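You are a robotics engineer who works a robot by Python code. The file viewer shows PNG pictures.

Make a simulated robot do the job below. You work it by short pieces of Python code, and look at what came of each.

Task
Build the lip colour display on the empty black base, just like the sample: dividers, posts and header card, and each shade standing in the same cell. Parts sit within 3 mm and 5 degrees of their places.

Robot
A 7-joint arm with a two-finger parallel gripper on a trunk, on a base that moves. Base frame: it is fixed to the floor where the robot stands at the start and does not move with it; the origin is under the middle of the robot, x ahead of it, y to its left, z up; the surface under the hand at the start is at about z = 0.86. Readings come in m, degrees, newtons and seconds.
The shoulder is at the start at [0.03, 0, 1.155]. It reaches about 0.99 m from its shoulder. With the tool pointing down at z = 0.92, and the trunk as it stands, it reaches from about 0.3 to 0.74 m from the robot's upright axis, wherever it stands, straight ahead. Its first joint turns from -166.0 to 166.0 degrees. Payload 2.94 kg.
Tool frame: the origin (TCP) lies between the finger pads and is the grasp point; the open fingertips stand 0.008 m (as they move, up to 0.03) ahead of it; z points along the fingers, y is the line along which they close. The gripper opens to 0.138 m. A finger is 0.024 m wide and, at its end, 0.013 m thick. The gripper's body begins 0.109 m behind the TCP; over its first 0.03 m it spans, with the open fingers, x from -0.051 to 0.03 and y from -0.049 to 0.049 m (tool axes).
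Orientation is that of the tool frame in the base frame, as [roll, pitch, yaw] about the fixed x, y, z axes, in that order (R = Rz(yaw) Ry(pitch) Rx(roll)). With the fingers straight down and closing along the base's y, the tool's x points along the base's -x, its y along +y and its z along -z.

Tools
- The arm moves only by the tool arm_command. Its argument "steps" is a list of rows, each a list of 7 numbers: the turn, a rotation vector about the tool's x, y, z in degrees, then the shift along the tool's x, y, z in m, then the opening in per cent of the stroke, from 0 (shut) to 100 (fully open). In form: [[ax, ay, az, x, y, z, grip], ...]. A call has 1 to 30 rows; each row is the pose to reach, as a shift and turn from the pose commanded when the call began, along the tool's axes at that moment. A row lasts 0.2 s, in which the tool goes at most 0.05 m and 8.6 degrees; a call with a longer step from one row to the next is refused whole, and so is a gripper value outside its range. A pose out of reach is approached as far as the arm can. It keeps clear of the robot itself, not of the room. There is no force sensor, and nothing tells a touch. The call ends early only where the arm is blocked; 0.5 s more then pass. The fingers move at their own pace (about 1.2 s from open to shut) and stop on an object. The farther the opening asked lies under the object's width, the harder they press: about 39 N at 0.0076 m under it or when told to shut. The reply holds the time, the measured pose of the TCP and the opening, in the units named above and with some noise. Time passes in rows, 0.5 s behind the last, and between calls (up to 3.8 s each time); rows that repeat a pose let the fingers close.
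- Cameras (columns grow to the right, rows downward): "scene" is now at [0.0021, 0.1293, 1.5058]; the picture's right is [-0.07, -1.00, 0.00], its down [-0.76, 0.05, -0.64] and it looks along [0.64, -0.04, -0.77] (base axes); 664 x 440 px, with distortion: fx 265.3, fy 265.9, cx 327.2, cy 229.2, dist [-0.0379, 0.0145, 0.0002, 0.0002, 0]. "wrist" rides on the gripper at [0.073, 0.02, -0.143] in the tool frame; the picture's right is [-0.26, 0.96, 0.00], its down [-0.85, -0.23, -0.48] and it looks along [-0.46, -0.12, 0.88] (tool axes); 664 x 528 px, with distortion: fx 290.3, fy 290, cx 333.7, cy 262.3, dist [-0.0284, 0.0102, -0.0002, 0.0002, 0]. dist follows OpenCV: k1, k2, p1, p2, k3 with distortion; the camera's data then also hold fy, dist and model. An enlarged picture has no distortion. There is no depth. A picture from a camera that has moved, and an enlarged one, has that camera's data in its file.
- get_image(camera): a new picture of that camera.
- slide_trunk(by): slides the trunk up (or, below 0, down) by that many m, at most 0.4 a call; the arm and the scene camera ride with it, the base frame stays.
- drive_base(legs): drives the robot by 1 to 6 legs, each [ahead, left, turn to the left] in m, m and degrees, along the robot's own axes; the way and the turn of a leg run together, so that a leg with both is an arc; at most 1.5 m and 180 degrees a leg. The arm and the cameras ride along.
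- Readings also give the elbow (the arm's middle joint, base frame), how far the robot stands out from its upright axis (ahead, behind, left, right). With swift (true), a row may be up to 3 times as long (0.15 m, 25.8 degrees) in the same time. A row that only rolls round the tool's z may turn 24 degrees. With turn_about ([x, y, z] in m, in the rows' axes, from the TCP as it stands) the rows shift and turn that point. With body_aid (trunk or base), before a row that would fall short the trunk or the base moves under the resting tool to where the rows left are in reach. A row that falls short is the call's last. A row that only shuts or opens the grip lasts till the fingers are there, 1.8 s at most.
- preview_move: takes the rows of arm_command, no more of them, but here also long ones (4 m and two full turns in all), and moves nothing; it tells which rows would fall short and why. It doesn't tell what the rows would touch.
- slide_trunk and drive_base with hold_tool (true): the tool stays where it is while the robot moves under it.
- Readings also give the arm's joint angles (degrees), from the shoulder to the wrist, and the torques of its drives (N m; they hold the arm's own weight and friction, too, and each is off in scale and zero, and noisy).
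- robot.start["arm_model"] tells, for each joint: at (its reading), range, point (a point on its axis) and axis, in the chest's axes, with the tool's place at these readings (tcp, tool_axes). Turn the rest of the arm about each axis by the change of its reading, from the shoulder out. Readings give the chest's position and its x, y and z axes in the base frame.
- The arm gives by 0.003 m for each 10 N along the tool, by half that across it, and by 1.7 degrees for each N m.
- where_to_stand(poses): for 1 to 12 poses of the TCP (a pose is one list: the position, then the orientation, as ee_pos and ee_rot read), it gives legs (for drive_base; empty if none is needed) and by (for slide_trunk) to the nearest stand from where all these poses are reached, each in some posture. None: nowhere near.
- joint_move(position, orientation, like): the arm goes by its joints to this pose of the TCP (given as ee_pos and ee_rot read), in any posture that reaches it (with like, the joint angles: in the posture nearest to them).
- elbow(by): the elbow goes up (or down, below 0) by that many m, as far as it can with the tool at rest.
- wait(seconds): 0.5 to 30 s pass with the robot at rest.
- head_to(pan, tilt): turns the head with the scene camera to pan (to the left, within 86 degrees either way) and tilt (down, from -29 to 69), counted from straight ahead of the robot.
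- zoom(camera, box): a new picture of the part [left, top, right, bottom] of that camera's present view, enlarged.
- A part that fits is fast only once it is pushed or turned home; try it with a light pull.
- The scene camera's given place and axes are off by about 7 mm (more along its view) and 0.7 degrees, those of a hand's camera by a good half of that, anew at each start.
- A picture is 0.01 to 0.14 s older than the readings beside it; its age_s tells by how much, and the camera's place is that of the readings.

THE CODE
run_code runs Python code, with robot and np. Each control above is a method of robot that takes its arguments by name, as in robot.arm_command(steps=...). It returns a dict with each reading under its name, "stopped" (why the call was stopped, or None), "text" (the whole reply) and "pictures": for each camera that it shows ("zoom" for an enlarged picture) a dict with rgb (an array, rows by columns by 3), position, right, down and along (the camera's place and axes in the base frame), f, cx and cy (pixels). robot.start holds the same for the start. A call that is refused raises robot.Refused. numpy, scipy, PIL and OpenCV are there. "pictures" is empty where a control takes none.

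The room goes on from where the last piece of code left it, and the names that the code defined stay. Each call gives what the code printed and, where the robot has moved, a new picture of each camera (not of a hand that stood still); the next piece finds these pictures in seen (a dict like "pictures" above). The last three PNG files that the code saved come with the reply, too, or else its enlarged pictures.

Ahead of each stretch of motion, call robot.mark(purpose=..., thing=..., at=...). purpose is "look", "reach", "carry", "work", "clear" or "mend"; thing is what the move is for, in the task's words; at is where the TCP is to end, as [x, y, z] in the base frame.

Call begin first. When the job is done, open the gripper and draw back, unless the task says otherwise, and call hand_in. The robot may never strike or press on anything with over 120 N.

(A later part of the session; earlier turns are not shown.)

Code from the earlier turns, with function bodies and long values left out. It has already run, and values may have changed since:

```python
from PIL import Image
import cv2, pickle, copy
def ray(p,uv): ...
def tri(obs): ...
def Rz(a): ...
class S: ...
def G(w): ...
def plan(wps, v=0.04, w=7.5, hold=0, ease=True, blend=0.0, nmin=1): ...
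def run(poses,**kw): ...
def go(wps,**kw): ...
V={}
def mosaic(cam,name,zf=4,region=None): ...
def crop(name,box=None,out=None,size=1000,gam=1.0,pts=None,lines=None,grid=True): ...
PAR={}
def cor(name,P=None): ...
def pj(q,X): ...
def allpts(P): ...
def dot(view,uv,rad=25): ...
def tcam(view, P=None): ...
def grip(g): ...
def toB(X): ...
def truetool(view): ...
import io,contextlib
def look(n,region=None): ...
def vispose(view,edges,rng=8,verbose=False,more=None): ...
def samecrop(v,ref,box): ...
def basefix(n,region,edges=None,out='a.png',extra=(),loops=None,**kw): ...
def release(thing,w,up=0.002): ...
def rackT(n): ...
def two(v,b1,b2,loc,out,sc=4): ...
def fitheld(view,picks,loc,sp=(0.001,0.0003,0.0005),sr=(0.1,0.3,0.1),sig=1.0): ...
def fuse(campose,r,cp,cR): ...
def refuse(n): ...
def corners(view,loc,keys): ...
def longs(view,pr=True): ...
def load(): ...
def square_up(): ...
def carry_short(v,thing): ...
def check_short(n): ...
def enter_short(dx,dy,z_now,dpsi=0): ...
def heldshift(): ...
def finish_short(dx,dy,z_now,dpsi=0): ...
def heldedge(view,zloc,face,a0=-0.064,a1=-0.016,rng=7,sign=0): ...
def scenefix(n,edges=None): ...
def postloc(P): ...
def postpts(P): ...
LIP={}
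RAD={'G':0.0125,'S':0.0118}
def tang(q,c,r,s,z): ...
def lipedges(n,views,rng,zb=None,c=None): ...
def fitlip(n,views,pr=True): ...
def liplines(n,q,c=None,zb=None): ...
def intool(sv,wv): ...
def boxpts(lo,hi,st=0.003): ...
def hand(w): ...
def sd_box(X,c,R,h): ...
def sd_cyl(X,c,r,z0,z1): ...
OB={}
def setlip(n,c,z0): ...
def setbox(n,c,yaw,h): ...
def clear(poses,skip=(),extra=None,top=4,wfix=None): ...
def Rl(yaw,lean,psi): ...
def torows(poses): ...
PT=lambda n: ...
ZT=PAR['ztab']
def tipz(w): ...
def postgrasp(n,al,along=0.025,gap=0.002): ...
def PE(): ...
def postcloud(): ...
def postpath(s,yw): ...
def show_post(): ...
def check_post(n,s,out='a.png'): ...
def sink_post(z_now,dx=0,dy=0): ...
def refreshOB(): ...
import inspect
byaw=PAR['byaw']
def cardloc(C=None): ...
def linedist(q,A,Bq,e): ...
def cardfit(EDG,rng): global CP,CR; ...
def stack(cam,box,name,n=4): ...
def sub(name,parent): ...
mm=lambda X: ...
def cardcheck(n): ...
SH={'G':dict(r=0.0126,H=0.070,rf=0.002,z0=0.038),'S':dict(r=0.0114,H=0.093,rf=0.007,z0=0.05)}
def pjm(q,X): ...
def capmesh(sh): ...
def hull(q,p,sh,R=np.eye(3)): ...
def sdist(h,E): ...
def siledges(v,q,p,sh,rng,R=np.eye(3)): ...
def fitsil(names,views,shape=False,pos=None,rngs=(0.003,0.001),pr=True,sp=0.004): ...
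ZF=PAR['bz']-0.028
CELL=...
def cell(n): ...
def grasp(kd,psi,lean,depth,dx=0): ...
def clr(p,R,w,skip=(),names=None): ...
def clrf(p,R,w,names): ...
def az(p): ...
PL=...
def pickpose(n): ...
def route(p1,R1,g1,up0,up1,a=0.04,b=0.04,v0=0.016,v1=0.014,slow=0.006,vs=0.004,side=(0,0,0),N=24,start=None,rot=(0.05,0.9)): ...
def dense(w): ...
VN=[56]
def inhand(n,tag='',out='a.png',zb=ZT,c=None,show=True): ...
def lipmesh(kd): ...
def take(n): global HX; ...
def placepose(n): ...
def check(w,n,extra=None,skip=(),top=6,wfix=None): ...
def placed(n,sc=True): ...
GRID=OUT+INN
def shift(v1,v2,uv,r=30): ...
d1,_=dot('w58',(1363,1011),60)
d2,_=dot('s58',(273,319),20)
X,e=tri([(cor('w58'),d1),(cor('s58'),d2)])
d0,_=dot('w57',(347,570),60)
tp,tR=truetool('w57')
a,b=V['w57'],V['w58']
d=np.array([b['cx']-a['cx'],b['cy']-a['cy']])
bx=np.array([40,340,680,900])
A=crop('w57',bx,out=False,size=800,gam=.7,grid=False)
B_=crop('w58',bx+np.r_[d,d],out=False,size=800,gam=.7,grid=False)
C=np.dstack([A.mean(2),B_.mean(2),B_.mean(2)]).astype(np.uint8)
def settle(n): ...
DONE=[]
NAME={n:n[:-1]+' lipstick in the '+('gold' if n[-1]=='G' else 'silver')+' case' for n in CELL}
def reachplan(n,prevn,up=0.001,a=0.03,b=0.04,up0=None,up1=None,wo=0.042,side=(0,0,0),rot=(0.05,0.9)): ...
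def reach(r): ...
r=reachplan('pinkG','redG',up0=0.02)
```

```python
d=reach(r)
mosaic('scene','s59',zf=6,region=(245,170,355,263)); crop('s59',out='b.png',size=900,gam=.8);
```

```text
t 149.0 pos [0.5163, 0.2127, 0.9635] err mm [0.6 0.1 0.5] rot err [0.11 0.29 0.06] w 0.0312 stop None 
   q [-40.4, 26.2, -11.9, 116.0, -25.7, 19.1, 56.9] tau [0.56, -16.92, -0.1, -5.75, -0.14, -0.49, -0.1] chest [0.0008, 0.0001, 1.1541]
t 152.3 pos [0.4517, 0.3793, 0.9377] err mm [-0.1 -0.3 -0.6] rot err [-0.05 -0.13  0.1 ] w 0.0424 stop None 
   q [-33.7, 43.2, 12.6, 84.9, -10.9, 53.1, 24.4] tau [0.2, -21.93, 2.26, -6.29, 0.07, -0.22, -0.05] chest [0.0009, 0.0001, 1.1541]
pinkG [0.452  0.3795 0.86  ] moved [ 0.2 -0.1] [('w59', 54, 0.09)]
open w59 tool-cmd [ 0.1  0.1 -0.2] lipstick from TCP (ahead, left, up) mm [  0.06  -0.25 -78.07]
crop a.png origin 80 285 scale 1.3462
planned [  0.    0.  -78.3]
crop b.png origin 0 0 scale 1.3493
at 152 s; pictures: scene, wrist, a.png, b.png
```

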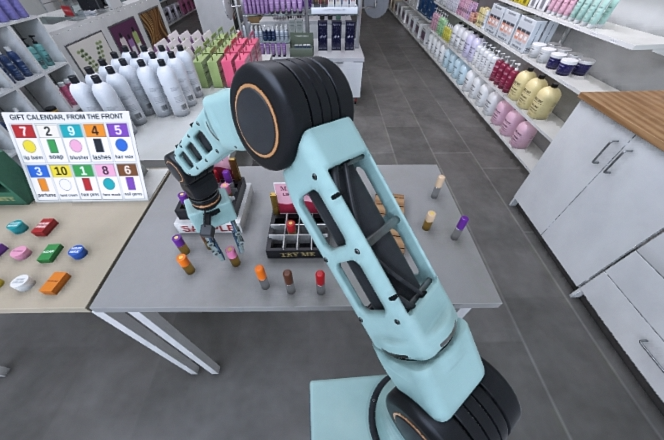

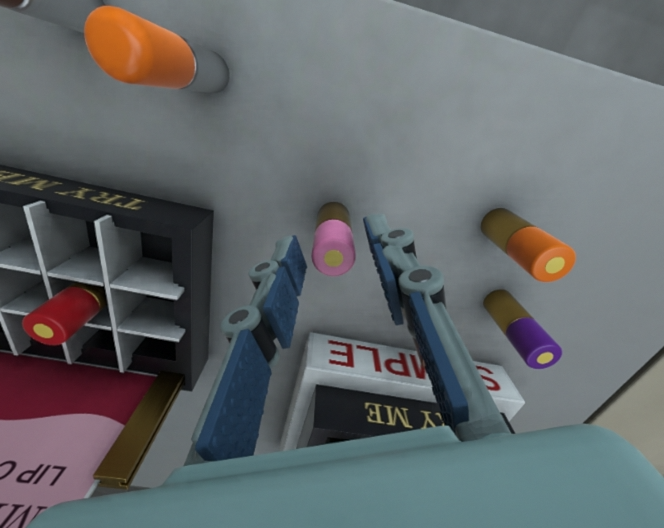

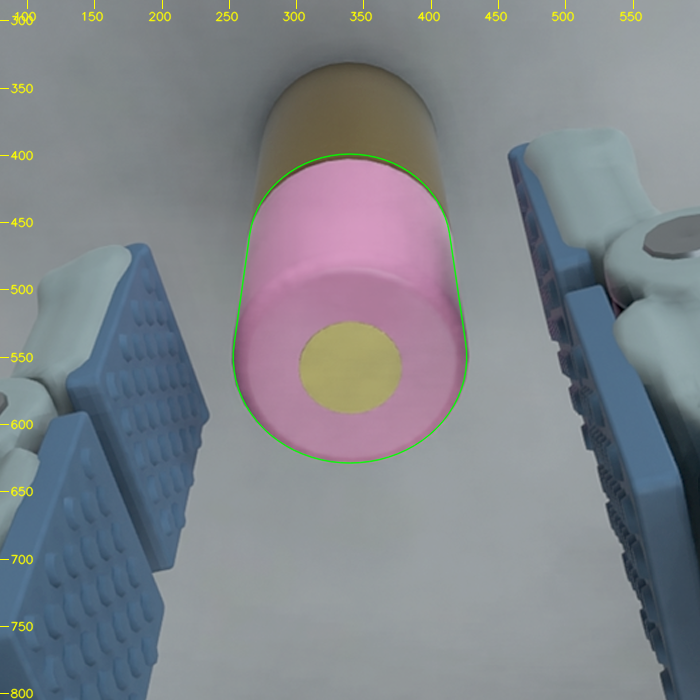

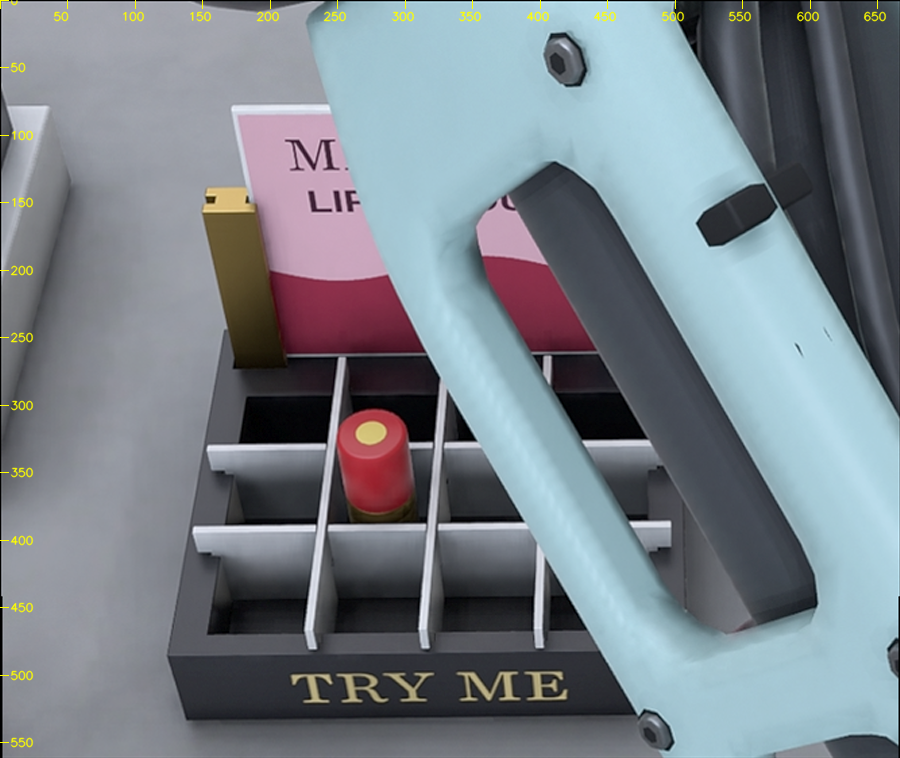

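```python
def take(n):
    global HX
    kd=n[-1]; grip(0); o2,p,v=inhand(n,'held',show=False)
    S.off=o2.copy(); S.zpick=S.p[2]; S.vheld=v
    HX=(Rz(PL[n]['pp'])@o2+lipmesh(kd))@S.R
    OB.pop(n,None); return o2
DIV=('L0','L1','S0','S1','S2')
def carryplan(n,up0=0.012,hov=0.052,a=0.14,b=0.07,side=(0,0,0),rot=(0.05,0.9)):
    p2,R2=placepose(n); w=route(p2+[0,0,hov-0.004],R2,0,up0,0.004,a=a,b=b,v0=0.012,v1=0.012,slow=0,side=side,rot=rot)
    P=dense(w); print('rows',len(plan(w)),'top z',round(max(x[0][2] for x in w),3))
    d=clear(P,extra=HX,skip=[('held','table')],wfix=2*RAD[n[-1]],top=5); print(robot.preview_move(steps=torows(plan(w))[:30])['text'])
    return dict(n=n,w=w,p2=p2,R2=R2,d=d)
def slip(n):
    v='w%d'%VN[0]; VN[0]+=1; look(v,region=(250,120,430,360)); tp,tR=truetool(v); ps=np.degrees(np.arctan2(-tR[0,1],tR[1,1]))
    c=tp+Rz(ps)@S.off; pos,_=fitsil([n],[v],pos={n:c.copy()},rngs=(0.006,0.002,0.0008)); d=Rz(-ps)@(pos[n]-c)
    print('apparent shift in hand (ahead,left) mm',(d[:2]*1000).round(2))
    q=cor(v); U,h=hull(q,c,SH[n[-1]]); vs=h.vertices; m=U.mean(0)
    crop(v,(m[0]-330,m[1]-330,m[0]+330,m[1]+330),out='a.png',size=700,gam=.7,lines=[(U[a],U[b]) for a,b in zip(vs,np.roll(vs,1))])
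    return d[:2]
def carry(c):
    robot.mark(purpose='carry',thing=NAME[c['n']],at=c['p2'].tolist())
    run([(S.p.copy(),S.R.copy(),0)]*2+plan(c['w'],hold=1)); return slip(c['n'])
def placed(n,out='a.png'):
    v='w%d'%VN[0]; VN[0]+=1
    look(v); e=load()
    with contextlib.redirect_stdout(io.StringIO()): vispose(v,GRID,rng=6)
    tp,tR=truetool(v); print('tool(vision)-cmd mm',((tp-S.p)*1000).round(2))
    pos,_=fitsil([n],[v],pos={n:cell(n)},rngs=(0.004,0.0015,0.0008),pr=False); d=toB(pos[n])[:2]*1000-CELL[n]; print(n,'from cell centre (u,v) mm',d.round(2))
    q=cor(v); D=allpts(PAR); L=[(pj(q,D[a]),pj(q,D[b])) for a,b in GRID]; U,h=hull(q,cell(n),SH[n[-1]]); vs=h.vertices; m=pj(q,cell(n)+[0,0,0.04])
    crop(v,(m[0]-600,m[1]-500,m[0]+600,m[1]+500),out=out,size=1000,gam=.6,lines=L+[(U[a],U[b]) for a,b in zip(vs,np.roll(vs,1))])
    return d,e
def lower(c,d=(0,0,0)):
    p=c['p2']+d; go([(p+[0,0,0.006],c['R2'],0,0.014),(p,c['R2'],0,0.004)],hold=2); return placed(c['n'],'b.png')
take('pinkG'); c=carryplan('pinkG',a=0.14,b=0.07)
```

```text
t 153.1 pos [0.4517, 0.3793, 0.9377] err mm [-0.1 -0.3 -0.6] rot err [-0.01 -0.22  0.1 ] w 0.0253 stop None 
   q [-33.7, 43.2, 12.6, 84.9, -10.9, 53.0, 24.4] tau [0.18, -21.51, 2.35, -6.63, 0.02, -0.1, -0.06] chest [0.0009, 0.0001, 1.1541]
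pinkG [0.4519 0.3797 0.86  ] moved [0.2 0.1] [('w60', 41, 0.11)]
held w60 tool-cmd [ 0.1  0.1 -0.2] lipstick from TCP (ahead, left, up) mm [  0.08  -0.03 -78.08]
rows 14 top z 1.056
clear mm: [(('held', 'L0'), 8.7, 58), (('held', 'S0'), 8.9, 58), (('held', 'L1'), 9.1, 58), (('held', 'base'), 19.5, 58), (('held', 'redG'), 28.5, 45)]
every row is in reach
at 153 s; pictures: scene, wrist, 976_zoom.png, 977_zoom.png, 978_zoom.png
```

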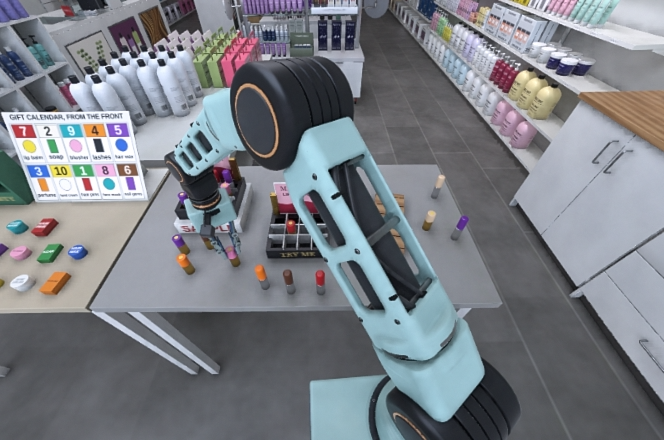

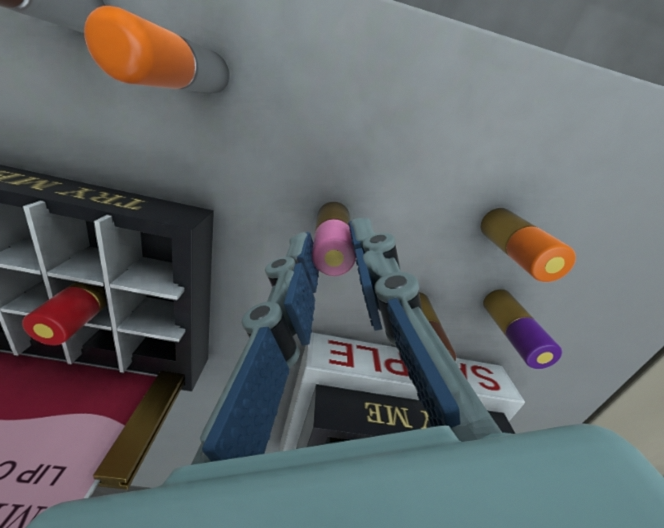

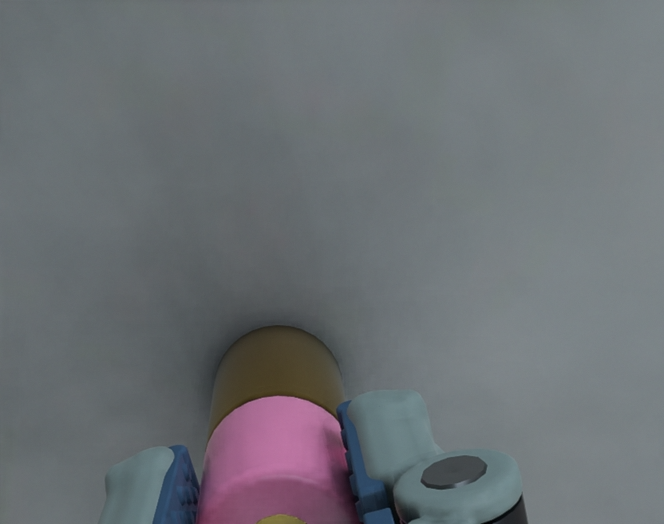

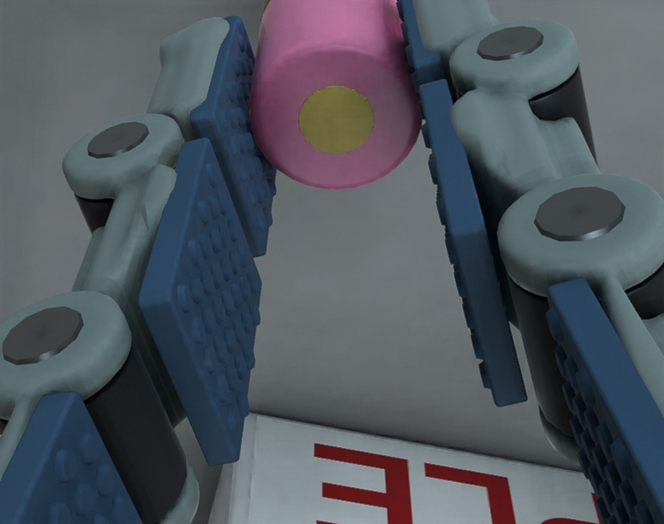

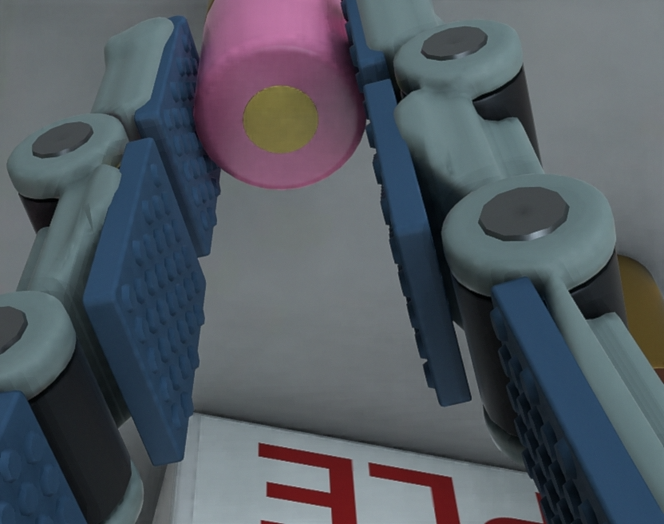

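```python
def carry(c):
    robot.mark(purpose='carry',thing=NAME[c['n']],at=c['p2'].tolist())
    run([(S.p.copy(),S.R.copy(),0)]*3+plan(c['w'],hold=1)); return slip(c['n'])
c=carryplan('pinkG',a=0.13,b=0.06,hov=0.058)
d=carry(c)
if np.abs(d).max()<0.0006: lower(c)
```

```text
rows 13 top z 1.052
clear mm: [(('held', 'L0'), 14.0, 56), (('held', 'S0'), 14.1, 56), (('held', 'L1'), 14.2, 56), (('held', 'base'), 25.5, 56), (('held', 'redG'), 27.2, 43)]
every row is in reach
t 156.8 pos [0.5187, 0.1312, 1.0057] err mm [-1.1 -0.9  0.7] rot err [-0.12  0.19 -0.28] w 0.0253 stop None 
   q [-10.5, 28.8, 6.1, 97.1, -3.6, 54.4, 11.4] tau [0.41, -18.46, 1.3, -7.04, 0.11, -0.04, -0.06] chest [0.0009, 0.0001, 1.1541]
pinkG [0.5195 0.132  0.9271] moved [0.1 0.1] [('w61', 41, 0.05)]
apparent shift in hand (ahead,left) mm [0.07 0.08]
crop a.png origin 11 215 scale 1.0606
t 158.6 pos [0.5192, 0.1322, 0.9528] err mm [-0.6  0.1  1.8] rot err [-0.01  0.1  -0.28] w 0.0253 stop None 
   q [-10.9, 33.5, 5.6, 99.2, -4.2, 47.5, 12.0] tau [0.18, -17.68, 1.51, -5.7, 0.05, -0.1, -0.1] chest [0.0007, 0.0, 1.1541]
   reports - cmd mm [-0.4  0.5  1. ]
Traceback (most recent call last):
  File "code27", line 25, in vispose
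    snap(view,edges,rng=rng); solve(False,only=only); snap(view,edges,rng=3)
    ~~~~^^^^^^^^^^^^^^^^^^^^
  File "code15", line 27, in snap
    q=cor(view); D=allpts(PAR); got=[]
                   ~~~~~~^^^^^
  File "code10", line 41, in allpts
    for m in MODELS: d.update(m(P))
                              ~^^^
  File "code24", line 19, in divpts
    for n,kind in DIV.items():
                  ^^^^^^^^^
AttributeError: 'tuple' object has no attribute 'items'
at 159 s; pictures: scene, wrist, a.png
```

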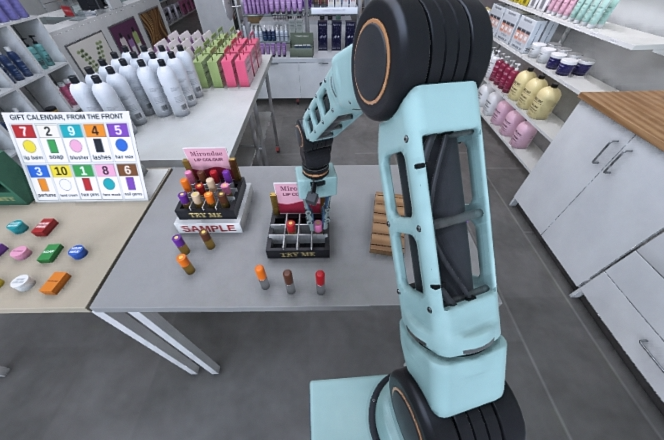

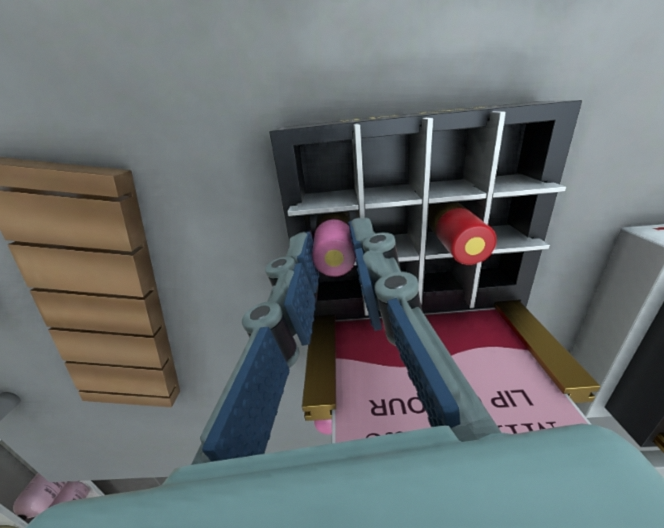

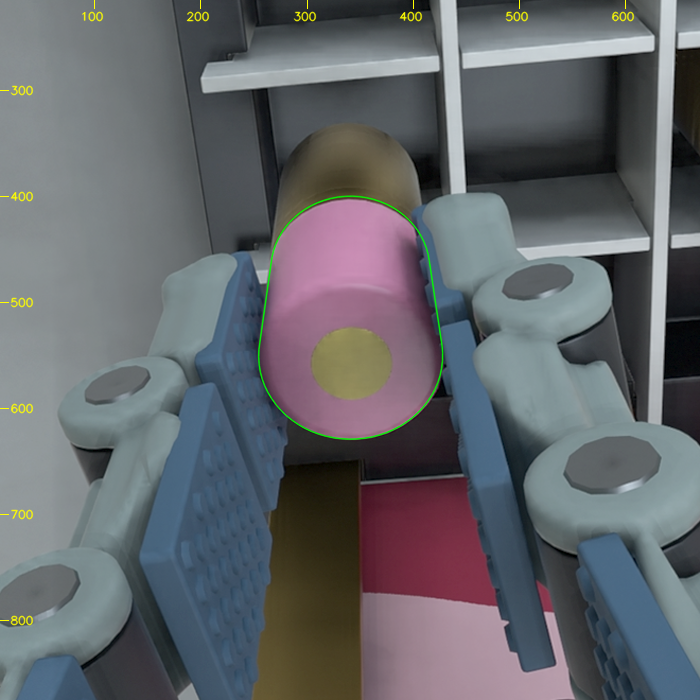

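```python
DIV={}
VN[0]-=1
placed('pinkG','b.png')
```

```text
reports - cmd mm [-0.4  0.5  1. ]
tool(vision)-cmd mm [0.08 0.7  0.88]
pinkG from cell centre (u,v) mm [0.09 0.76]
crop b.png origin 760 472 scale 0.8333
at 159 s; pictures: b.png
```

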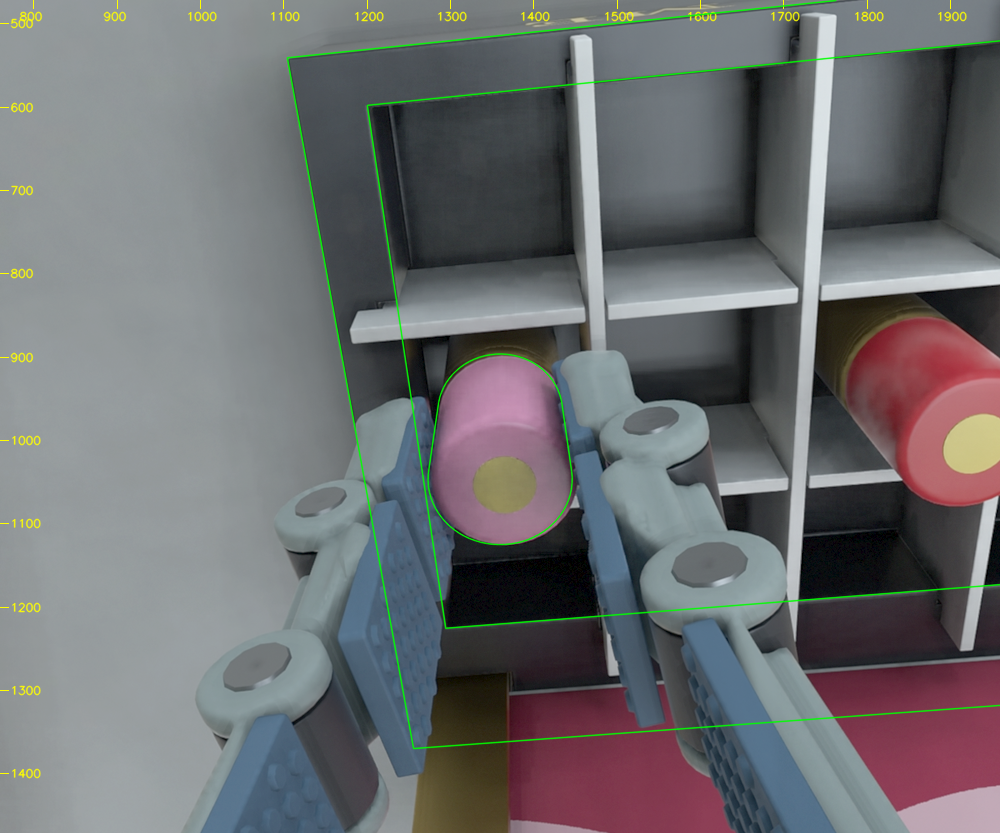

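```python
settle('pinkG')
r=reachplan('brownG','pinkG',a=0.035,b=0.05,side=(-0.02,0,0))
```

```text
rows 17 top z 1.006
clear mm: [(('fingers', 'brownG'), 8.5, 61), (('fingers', 'pinkG'), 12.9, 0), (('fingers', 'purpleG'), 24.2, 64), (('fingers', 'redG'), 25.0, 6), (('fingers', 'sample'), 26.1, 64)]
every row is in reach
at 159 s; pictures: scene, wrist
```

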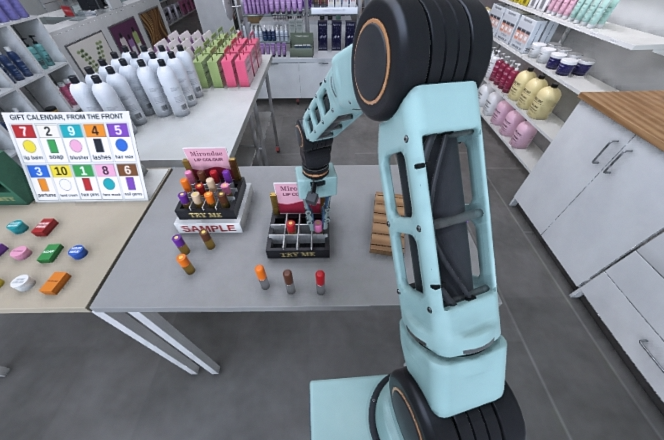

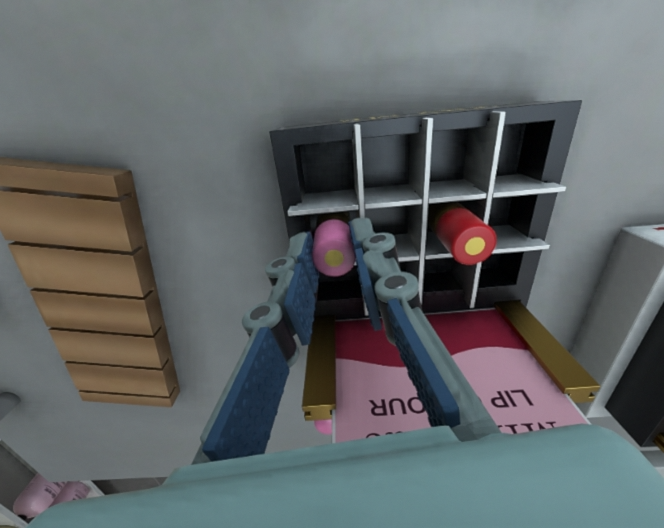

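```python
d=reach(r)
if np.abs(d).max()<0.0016:
    take('brownG'); c=carryplan('brownG',a=0.11,b=0.05,hov=0.058,side=(-0.01,0,0))
```

```text
t 159.4 pos [0.5191, 0.1322, 0.9527] err mm [-0.7  0.1  0.7] rot err [-0.01  0.1  -0.28] w 0.031 stop None 
   q [-10.9, 33.5, 5.6, 99.2, -4.2, 47.5, 11.9] tau [0.13, -18.84, 1.44, -6.29, 0.0, -0.1, -0.04] chest [0.0009, 0.0001, 1.154]
t 163.3 pos [0.521, 0.4683, 0.9387] err mm [-0.1  0.2  0.4] rot err [0.09 0.04 0.  ] w 0.042 stop None 
   q [-39.5, 63.1, 10.7, 45.6, -10.0, 71.9, 22.6] tau [0.29, -26.7, 2.02, -7.21, 0.07, -0.19, -0.07] chest [0.0009, 0.0001, 1.1541]
brownG [0.5209 0.4686 0.86  ] moved [-0.1  0.5] [('w63', 40, 0.04)]
open w63 tool-cmd [ 0.   0.5 -0. ] lipstick from TCP (ahead, left, up) mm [ -0.13   0.08 -78.26]
crop a.png origin 81 283 scale 1.3462
planned [  0.    0.  -78.3]
t 164.3 pos [0.521, 0.4683, 0.9388] err mm [-0.1  0.2  0.5] rot err [0.09 0.04 0.  ] w 0.0252 stop None 
   q [-39.5, 63.1, 10.7, 45.6, -10.0, 71.9, 22.6] tau [0.26, -26.14, 2.01, -7.46, 0.04, -0.11, -0.07] chest [0.0009, 0.0001, 1.1541]
brownG [0.521  0.4685 0.86  ] moved [-0.1  0.4] [('w64', 33, 0.04)]
held w64 tool-cmd [0.  0.4 0. ] lipstick from TCP (ahead, left, up) mm [ -0.14   0.01 -78.32]
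rows 15 top z 1.042
clear mm: [(('held', 'S0'), 13.9, 66), (('held', 'L0'), 14.0, 66), (('held', 'pinkG'), 15.3, 66), (('held', 'redG'), 25.2, 51), (('held', 'base'), 25.3, 66)]
every row is in reach
at 164 s; pictures: scene, wrist, a.png
```

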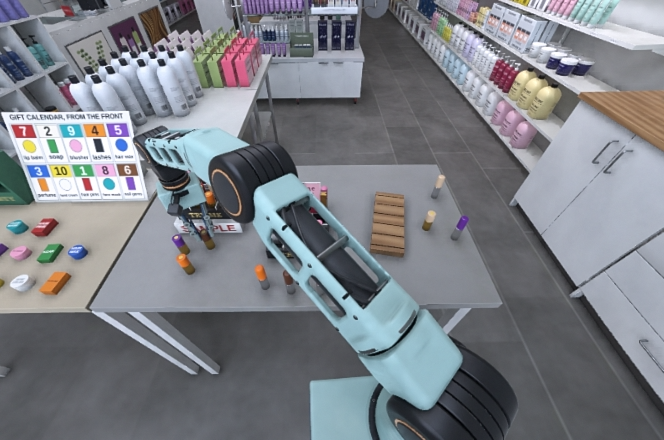

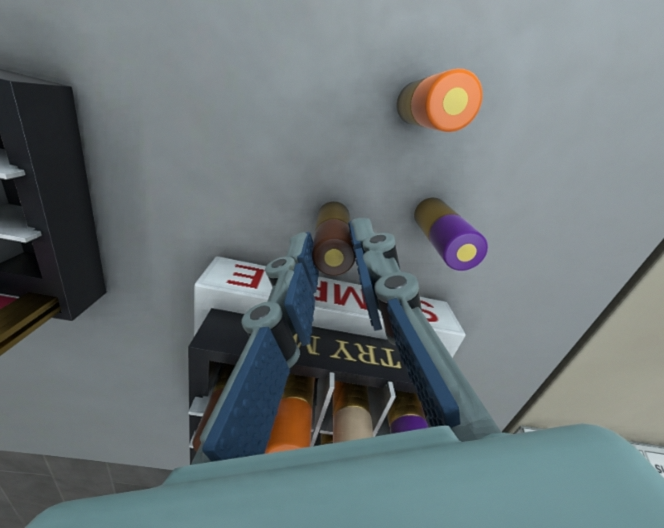

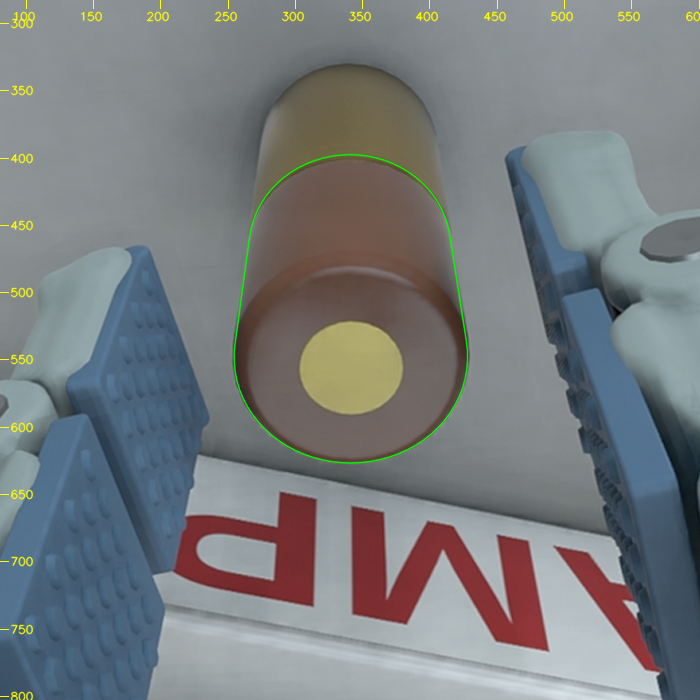

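```python
d=carry(c)
if np.abs(d).max()<0.0006:
    lower(c); settle('brownG'); r=reachplan('nudeG','brownG',a=0.035,b=0.05)
```

```text
t 168.6 pos [0.4801, 0.1341, 1.006] err mm [-0.  -0.3  1. ] rot err [-0.29  0.12  0.22] w 0.0252 stop None 
   q [-14.7, 23.8, 2.7, 105.1, -1.8, 51.3, 21.4] tau [-0.16, -16.48, 1.14, -6.84, 0.01, -0.07, -0.08] chest [0.001, 0.0002, 1.1541]
brownG [0.4806 0.1346 0.9268] moved [0. 0.] [('w65', 27, 0.04)]
apparent shift in hand (ahead,left) mm [0.04 0.03]
crop a.png origin 11 213 scale 1.0606
t 170.4 pos [0.479, 0.1345, 0.9521] err mm [-1.1  0.1  1.1] rot err [ 0.19 -0.11  0.12] w 0.0252 stop None 
   q [-14.4, 28.7, 2.7, 107.6, -1.6, 43.7, 21.2] tau [0.29, -16.35, 0.91, -5.27, -0.04, -0.14, -0.05] chest [0.0007, 0.0001, 1.1541]
   reports - cmd mm [-0.2 -0.1  0.6]
tool(vision)-cmd mm [-0.88  0.49  0.85]
brownG from cell centre (u,v) mm [-0.97  0.39]
crop b.png origin 762 476 scale 0.8333
rows 17 top z 1.006
clear mm: [(('fingers', 'nudeG'), 8.5, 64), (('fingers', 'brownG'), 13.0, 0), (('fingers', 'pinkG'), 22.0, 0), (('fingers', 'purpleS'), 33.6, 67), (('fingers', 'S0'), 42.3, 0)]
every row is in reach
at 170 s; pictures: scene, wrist, a.png, b.png
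```

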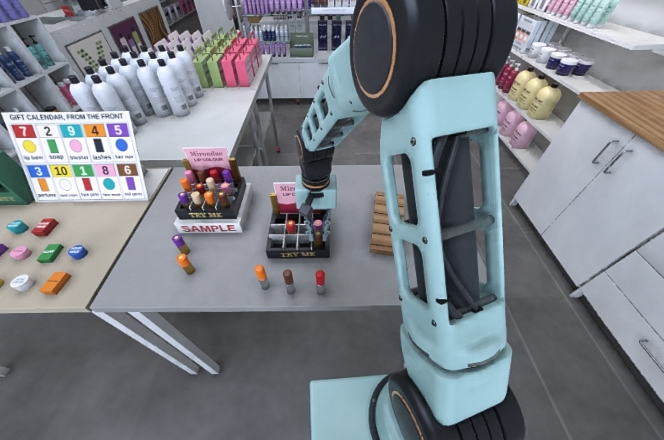

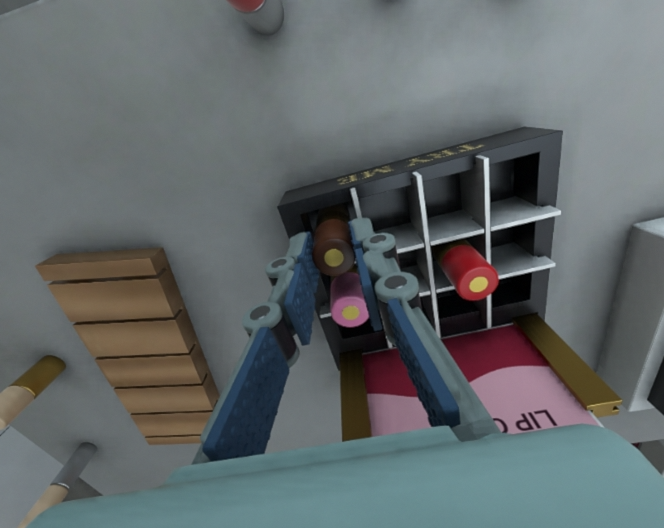

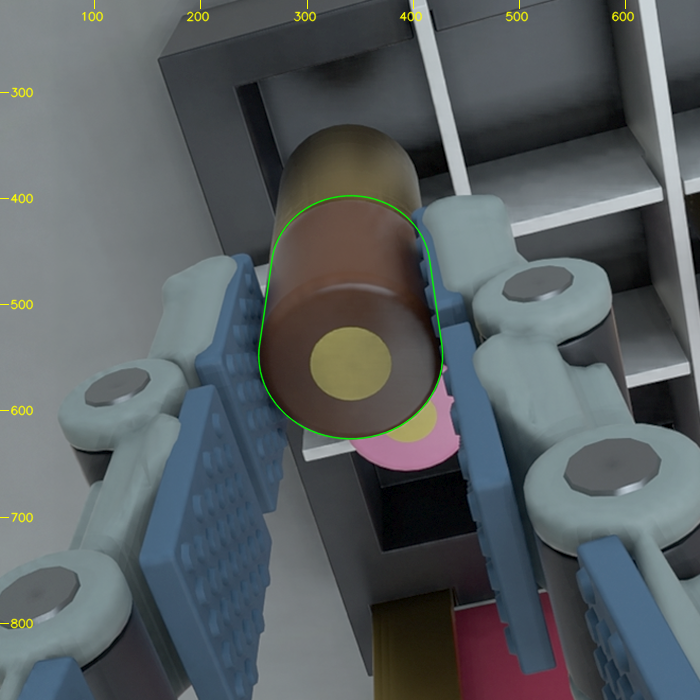

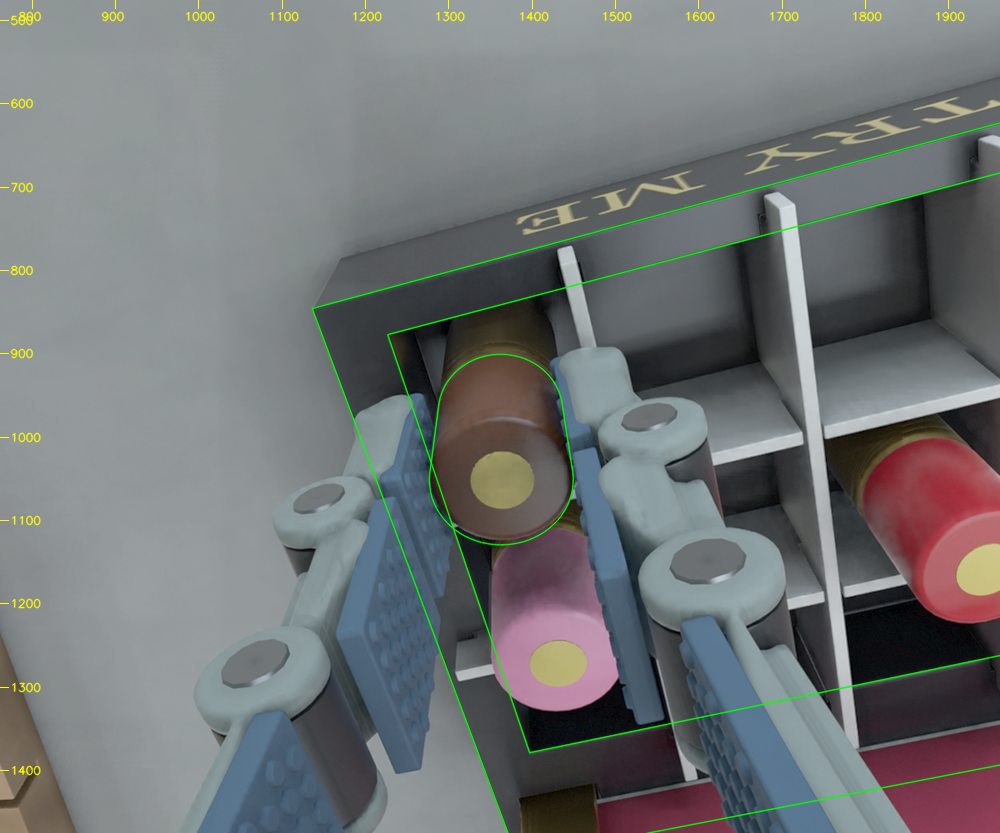

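```python
def placepose(n):
    a=PL[n]; ps=a['psi']+byaw; p=cell(n)-Rz(ps)@np.r_[S.off[:2],0]-[0,0.0003,0]; p[2]=S.zpick+ZF-ZT-0.0007
    return p,Rl(ps,a['lean'],0)
d=reach(r)
if np.abs(d).max()<0.0016:
    take('nudeG'); c=carryplan('nudeG',a=0.105,b=0.07,hov=0.058,side=(-0.01,0,0))
```

```text
t 171.2 pos [0.4792, 0.1342, 0.9521] err mm [-0.9 -0.2  0.1] rot err [ 0.2  -0.01  0.12] w 0.0307 stop None 
   q [-14.3, 28.7, 2.7, 107.6, -1.6, 43.7, 21.1] tau [-0.19, -17.84, 1.03, -5.68, 0.02, -0.21, -0.01] chest [0.0008, 0.0001, 1.154]
t 175.1 pos [0.5466, -0.2203, 0.9392] err mm [ 0.  -0.7  0.9] rot err [ 0.05  0.19 -0.  ] w 0.0419 stop None 
   q [19.6, 41.9, -5.1, 86.2, 4.4, 52.2, -11.2] tau [0.23, -21.24, 0.17, -6.29, 0.01, -0.19, -0.08] chest [0.0009, 0.0001, 1.1541]
nudeG [ 0.5469 -0.2206  0.86  ] moved [ 0.3 -1.1] [('w67', 40, 0.08)]
open w67 tool-cmd [ 0.1 -0.3  0.6] lipstick from TCP (ahead, left, up) mm [  0.43  -0.74 -78.94]
crop a.png origin 77 286 scale 1.3462
planned [  0.    0.  -78.3]
t 175.9 pos [0.5465, -0.2204, 0.939] err mm [-0.1 -0.8  0.7] rot err [ 0.05  0.19 -0.  ] w 0.0251 stop None 
   q [19.6, 41.9, -5.1, 86.2, 4.4, 52.2, -11.2] tau [0.17, -21.49, 0.29, -6.46, 0.02, -0.11, -0.06] chest [0.0009, 0.0001, 1.1541]
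nudeG [ 0.5471 -0.22    0.86  ] moved [ 0.5 -0.5] [('w68', 24, 0.08)]
held w68 tool-cmd [ 0.  -0.3  0.5] lipstick from TCP (ahead, left, up) mm [  0.51  -0.01 -78.85]
rows 17 top z 1.049
clear mm: [(('held', 'S1'), 13.3, 83), (('held', 'L0'), 13.4, 83), (('held', 'S2'), 13.5, 83), (('held', 'redG'), 14.8, 81), (('held', 'brownG'), 19.7, 71)]
every row is in reach
at 176 s; pictures: scene, wrist, a.png
```

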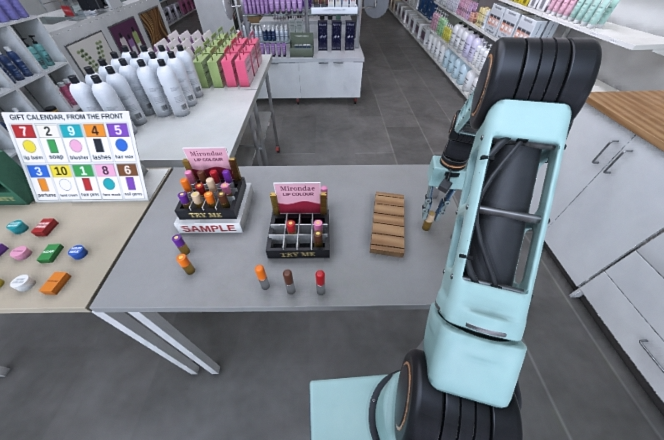

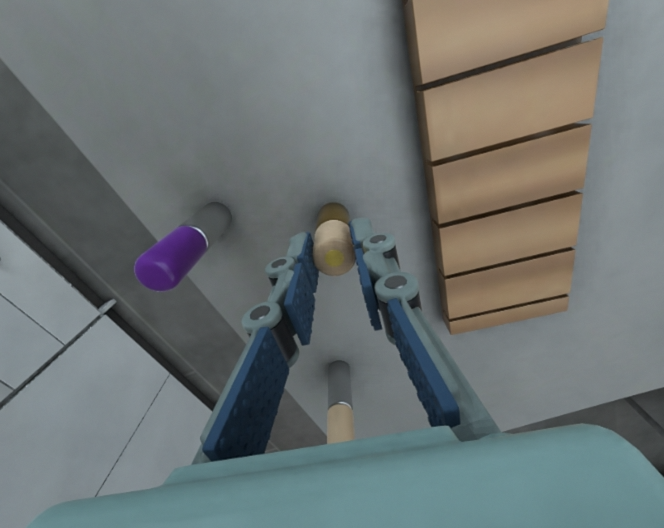

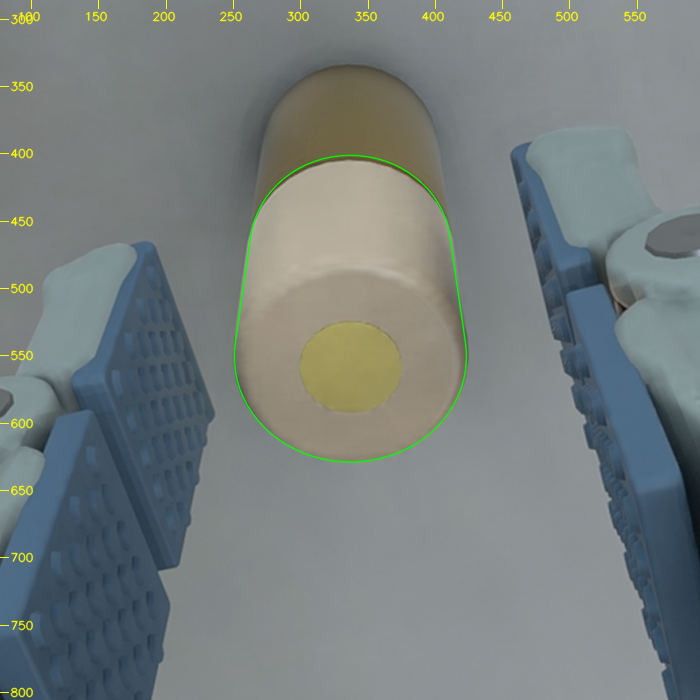

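```python
look('wA'); mosaic('scene','sA',zf=6,region=(410,165,480,250))
for n in ('nudeS','purpleS'):
    pos,_=fitsil([n],['s0','w0','w49','w50','wA'],rngs=(0.003,0.0015,0.001)); LIP[n][:2]=pos[n][:2]; setlip(n,LIP[n],ZT)
c=carryplan('nudeG',a=0.105,b=0.08,hov=0.058,side=(-0.01,0,0))
d=carry(c)
if np.abs(d).max()<0.0006:
    lower(c); settle('nudeG'); r=reachplan('orangeG','nudeG',a=0.035,b=0.05)
```

```text
nudeS [ 0.6948 -0.2983  0.86  ] moved [ 0.3 -0.4] [('s0', 73, 0.33), ('w49', 74, 0.15), ('w50', 20, 0.18), ('wA', 28, 0.61)]
purpleS [ 0.4991 -0.2967  0.86  ] moved [ 0.  -0.1] [('s0', 77, 0.23), ('w0', 96, 0.13), ('wA', 67, 0.1)]
rows 17 top z 1.053
clear mm: [(('held', 'S1'), 13.3, 84), (('held', 'L0'), 13.4, 84), (('held', 'S2'), 13.5, 84), (('held', 'redG'), 14.8, 82), (('held', 'brownG'), 23.4, 72)]
every row is in reach
t 180.4 pos [0.484, 0.2131, 1.0045] err mm [-0.4 -0.9 -0.5] rot err [0.31 0.08 0.02] w 0.0251 stop None 
   q [-20.8, 28.1, 5.5, 98.1, -2.9, 53.9, 30.6] tau [-0.21, -17.74, 1.29, -7.06, 0.03, -0.17, -0.02] chest [0.0009, 0.0001, 1.1541]
nudeG [0.4876 0.2152 0.9263] moved [2.5 1.8] [('w69', 15, 0.18)]
apparent shift in hand (ahead,left) mm [2.37 1.96]
crop a.png origin 11 216 scale 1.0606
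at 180 s; pictures: scene, wrist, a.png
```

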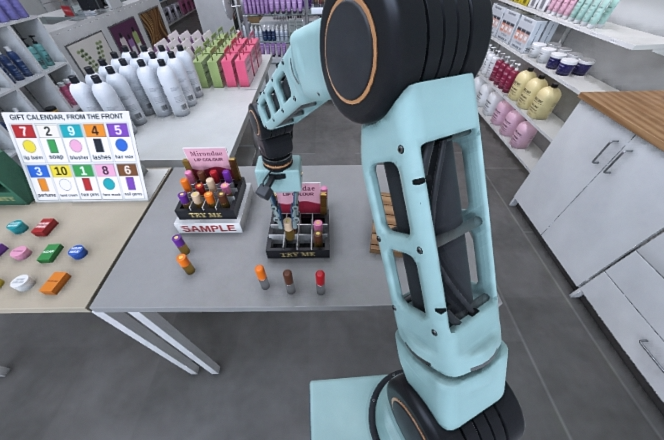

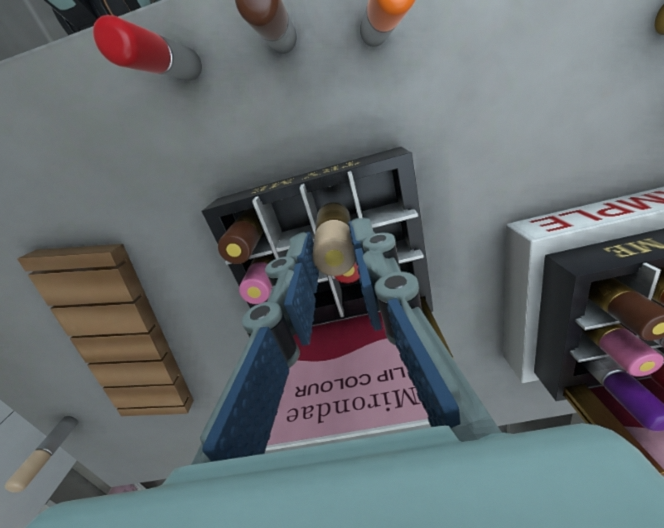

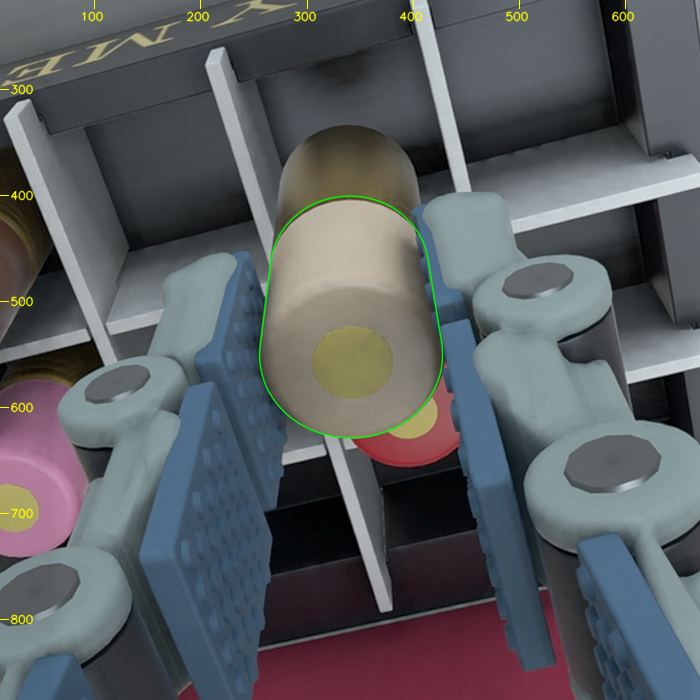

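```python
def slip(n):
    v='w%d'%VN[0]; VN[0]+=1; look(v,region=(250,120,430,360)); tp,tR=truetool(v); ps=np.degrees(np.arctan2(-tR[0,1],tR[1,1]))
    c=tp+Rz(ps)@S.off; q=cor(v); U,h=hull(q,c,SH[n[-1]]); e=siledges(v,q,c,SH[n[-1]],0.001); res=np.abs(sdist(h,e))/7 if len(e) else np.array([9.])
    good=int((res<0.3).sum()); print('outline points on the expected outline',good,'of',len(e),'median mm',np.median(res).round(2))
    vs=h.vertices; m=U.mean(0)
    crop(v,(m[0]-330,m[1]-330,m[0]+330,m[1]+330),out='a.png',size=700,gam=.7,lines=[(U[a],U[b]) for a,b in zip(vs,np.roll(vs,1))])
    return np.array([0. if good>=14 and np.median(res)<0.25 else 1.])
_p=inspect.getsource(placed); exec(_p.replace("rngs=(0.004,0.0015,0.0008)","rngs=(0.002,0.001,0.0008)"))
lower(c); settle('nudeG'); r=reachplan('orangeG','nudeG',a=0.035,b=0.05)
```

```text
t 182.3 pos [0.484, 0.2135, 0.9527] err mm [-0.4 -0.5  1.7] rot err [0.41 0.08 0.02] w 0.0251 stop None 
   q [-21.2, 32.8, 5.1, 100.4, -3.4, 47.0, 31.0] tau [0.12, -17.44, 1.43, -5.46, 0.06, -0.12, -0.09] chest [0.0007, 0.0, 1.1541]
   reports - cmd mm [-0.3 -0.7  1.5]
tool(vision)-cmd mm [-0.05 -0.08  1.27]
nudeG from cell centre (u,v) mm [ 0.19 -0.11]
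crop b.png origin 765 472 scale 0.8333
rows 21 top z 1.006
clear mm: [(('fingers', 'orangeG'), 8.5, 54), (('fingers', 'nudeG'), 13.2, 0), (('fingers', 'redG'), 23.5, 0), (('fingers', 'purpleG'), 28.3, 57), (('fingers', 'S1'), 42.5, 0)]
every row is in reach
at 182 s; pictures: scene, wrist, b.png
```

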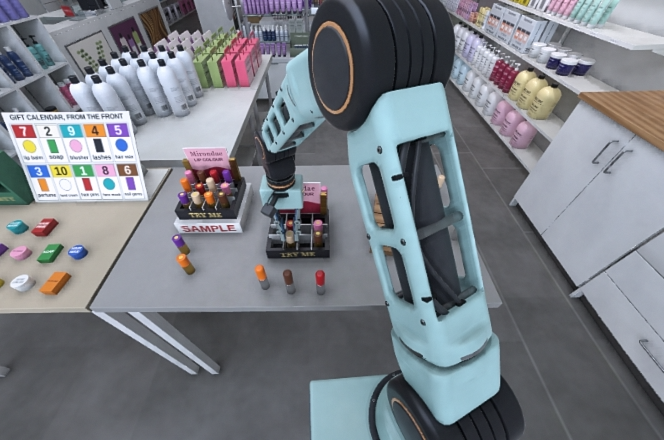

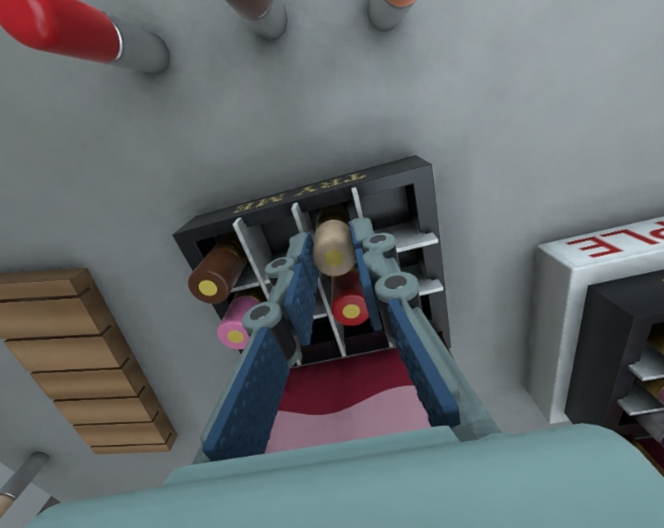

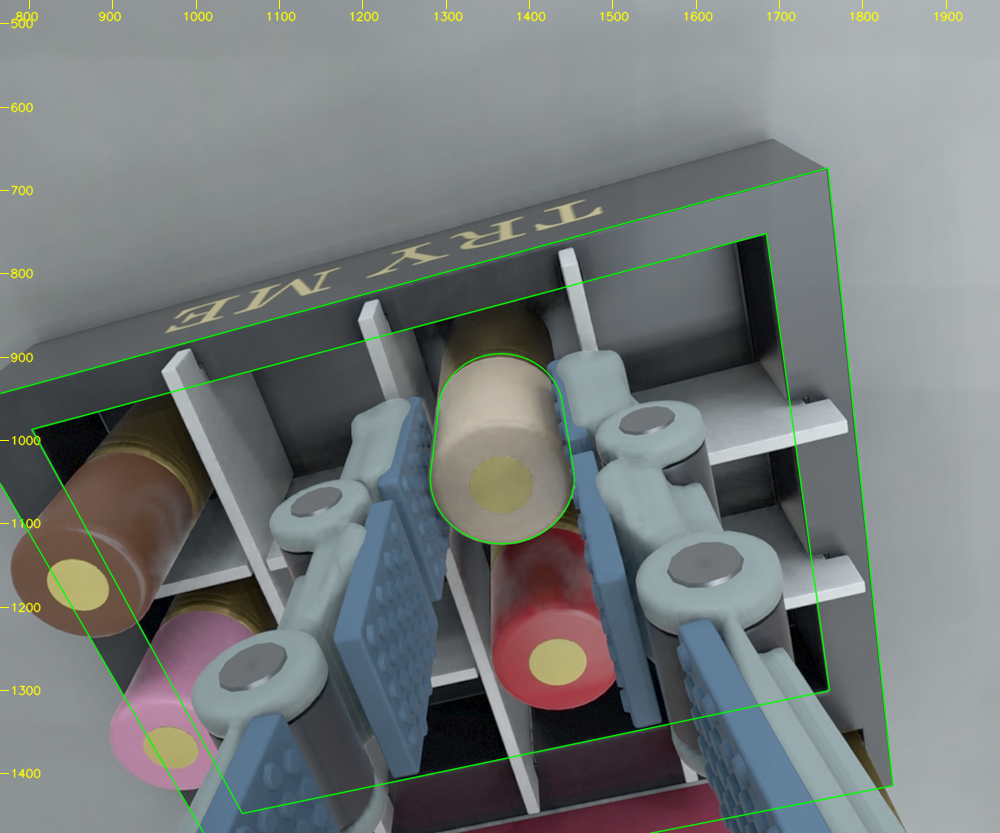

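```python
d=reach(r)
if np.abs(d).max()<0.0016:
    take('orangeG'); c=carryplan('orangeG',a=0.105,b=0.08,hov=0.058,side=(-0.005,0,0))
```

```text
t 183.1 pos [0.4838, 0.2133, 0.9526] err mm [-0.6 -0.7  0.6] rot err [-0.19  0.21  0.02] w 0.0306 stop None 
   q [-21.6, 32.9, 4.8, 100.1, -3.7, 47.4, 31.5] tau [-0.15, -19.31, 1.24, -6.24, 0.01, -0.19, -0.04] chest [0.0008, 0.0, 1.154]
t 187.8 pos [0.4333, 0.5095, 0.9385] err mm [-0.8  1.   0.2] rot err [-0.29  0.13  0.1 ] w 0.0421 stop None 
   q [-40.6, 58.3, 23.3, 58.3, -21.4, 67.5, -23.1] tau [0.31, -25.25, 3.63, -6.59, 0.04, -0.19, -0.08] chest [0.0009, 0.0001, 1.1541]
orangeG [0.4343 0.5087 0.86  ] moved [0.1 0.2] [('w71', 50, 0.06)]
open w71 tool-cmd [ 0.3  0.5 -0.1] lipstick from TCP (ahead, left, up) mm [ -0.3    0.13 -78.18]
crop a.png origin 81 283 scale 1.3462
planned [  0.    0.  -78.3]
t 188.6 pos [0.4357, 0.5095, 0.9373] err mm [ 1.6  1.  -1. ] rot err [-0.09  0.11 -0.  ] w 0.0257 stop None 
   q [-40.5, 58.2, 23.3, 58.3, -21.3, 67.3, -23.1] tau [-0.14, -24.55, 3.64, -7.13, 0.07, 0.0, -0.09] chest [0.001, 0.0002, 1.1541]
orangeG [0.4349 0.5086 0.86  ] moved [0.8 0.1] [('w72', 41, 0.05)]
held w72 tool-cmd [ 0.9  0.6 -0.4] lipstick from TCP (ahead, left, up) mm [ -0.5    0.06 -77.94]
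rows 15 top z 1.053
clear mm: [(('held', 'nudeG'), 10.3, 64), (('held', 'S0'), 14.2, 68), (('held', 'L0'), 14.3, 68), (('held', 'S1'), 14.4, 68), (('held', 'brownG'), 14.7, 68)]
every row is in reach
at 189 s; pictures: scene, wrist, a.png
```

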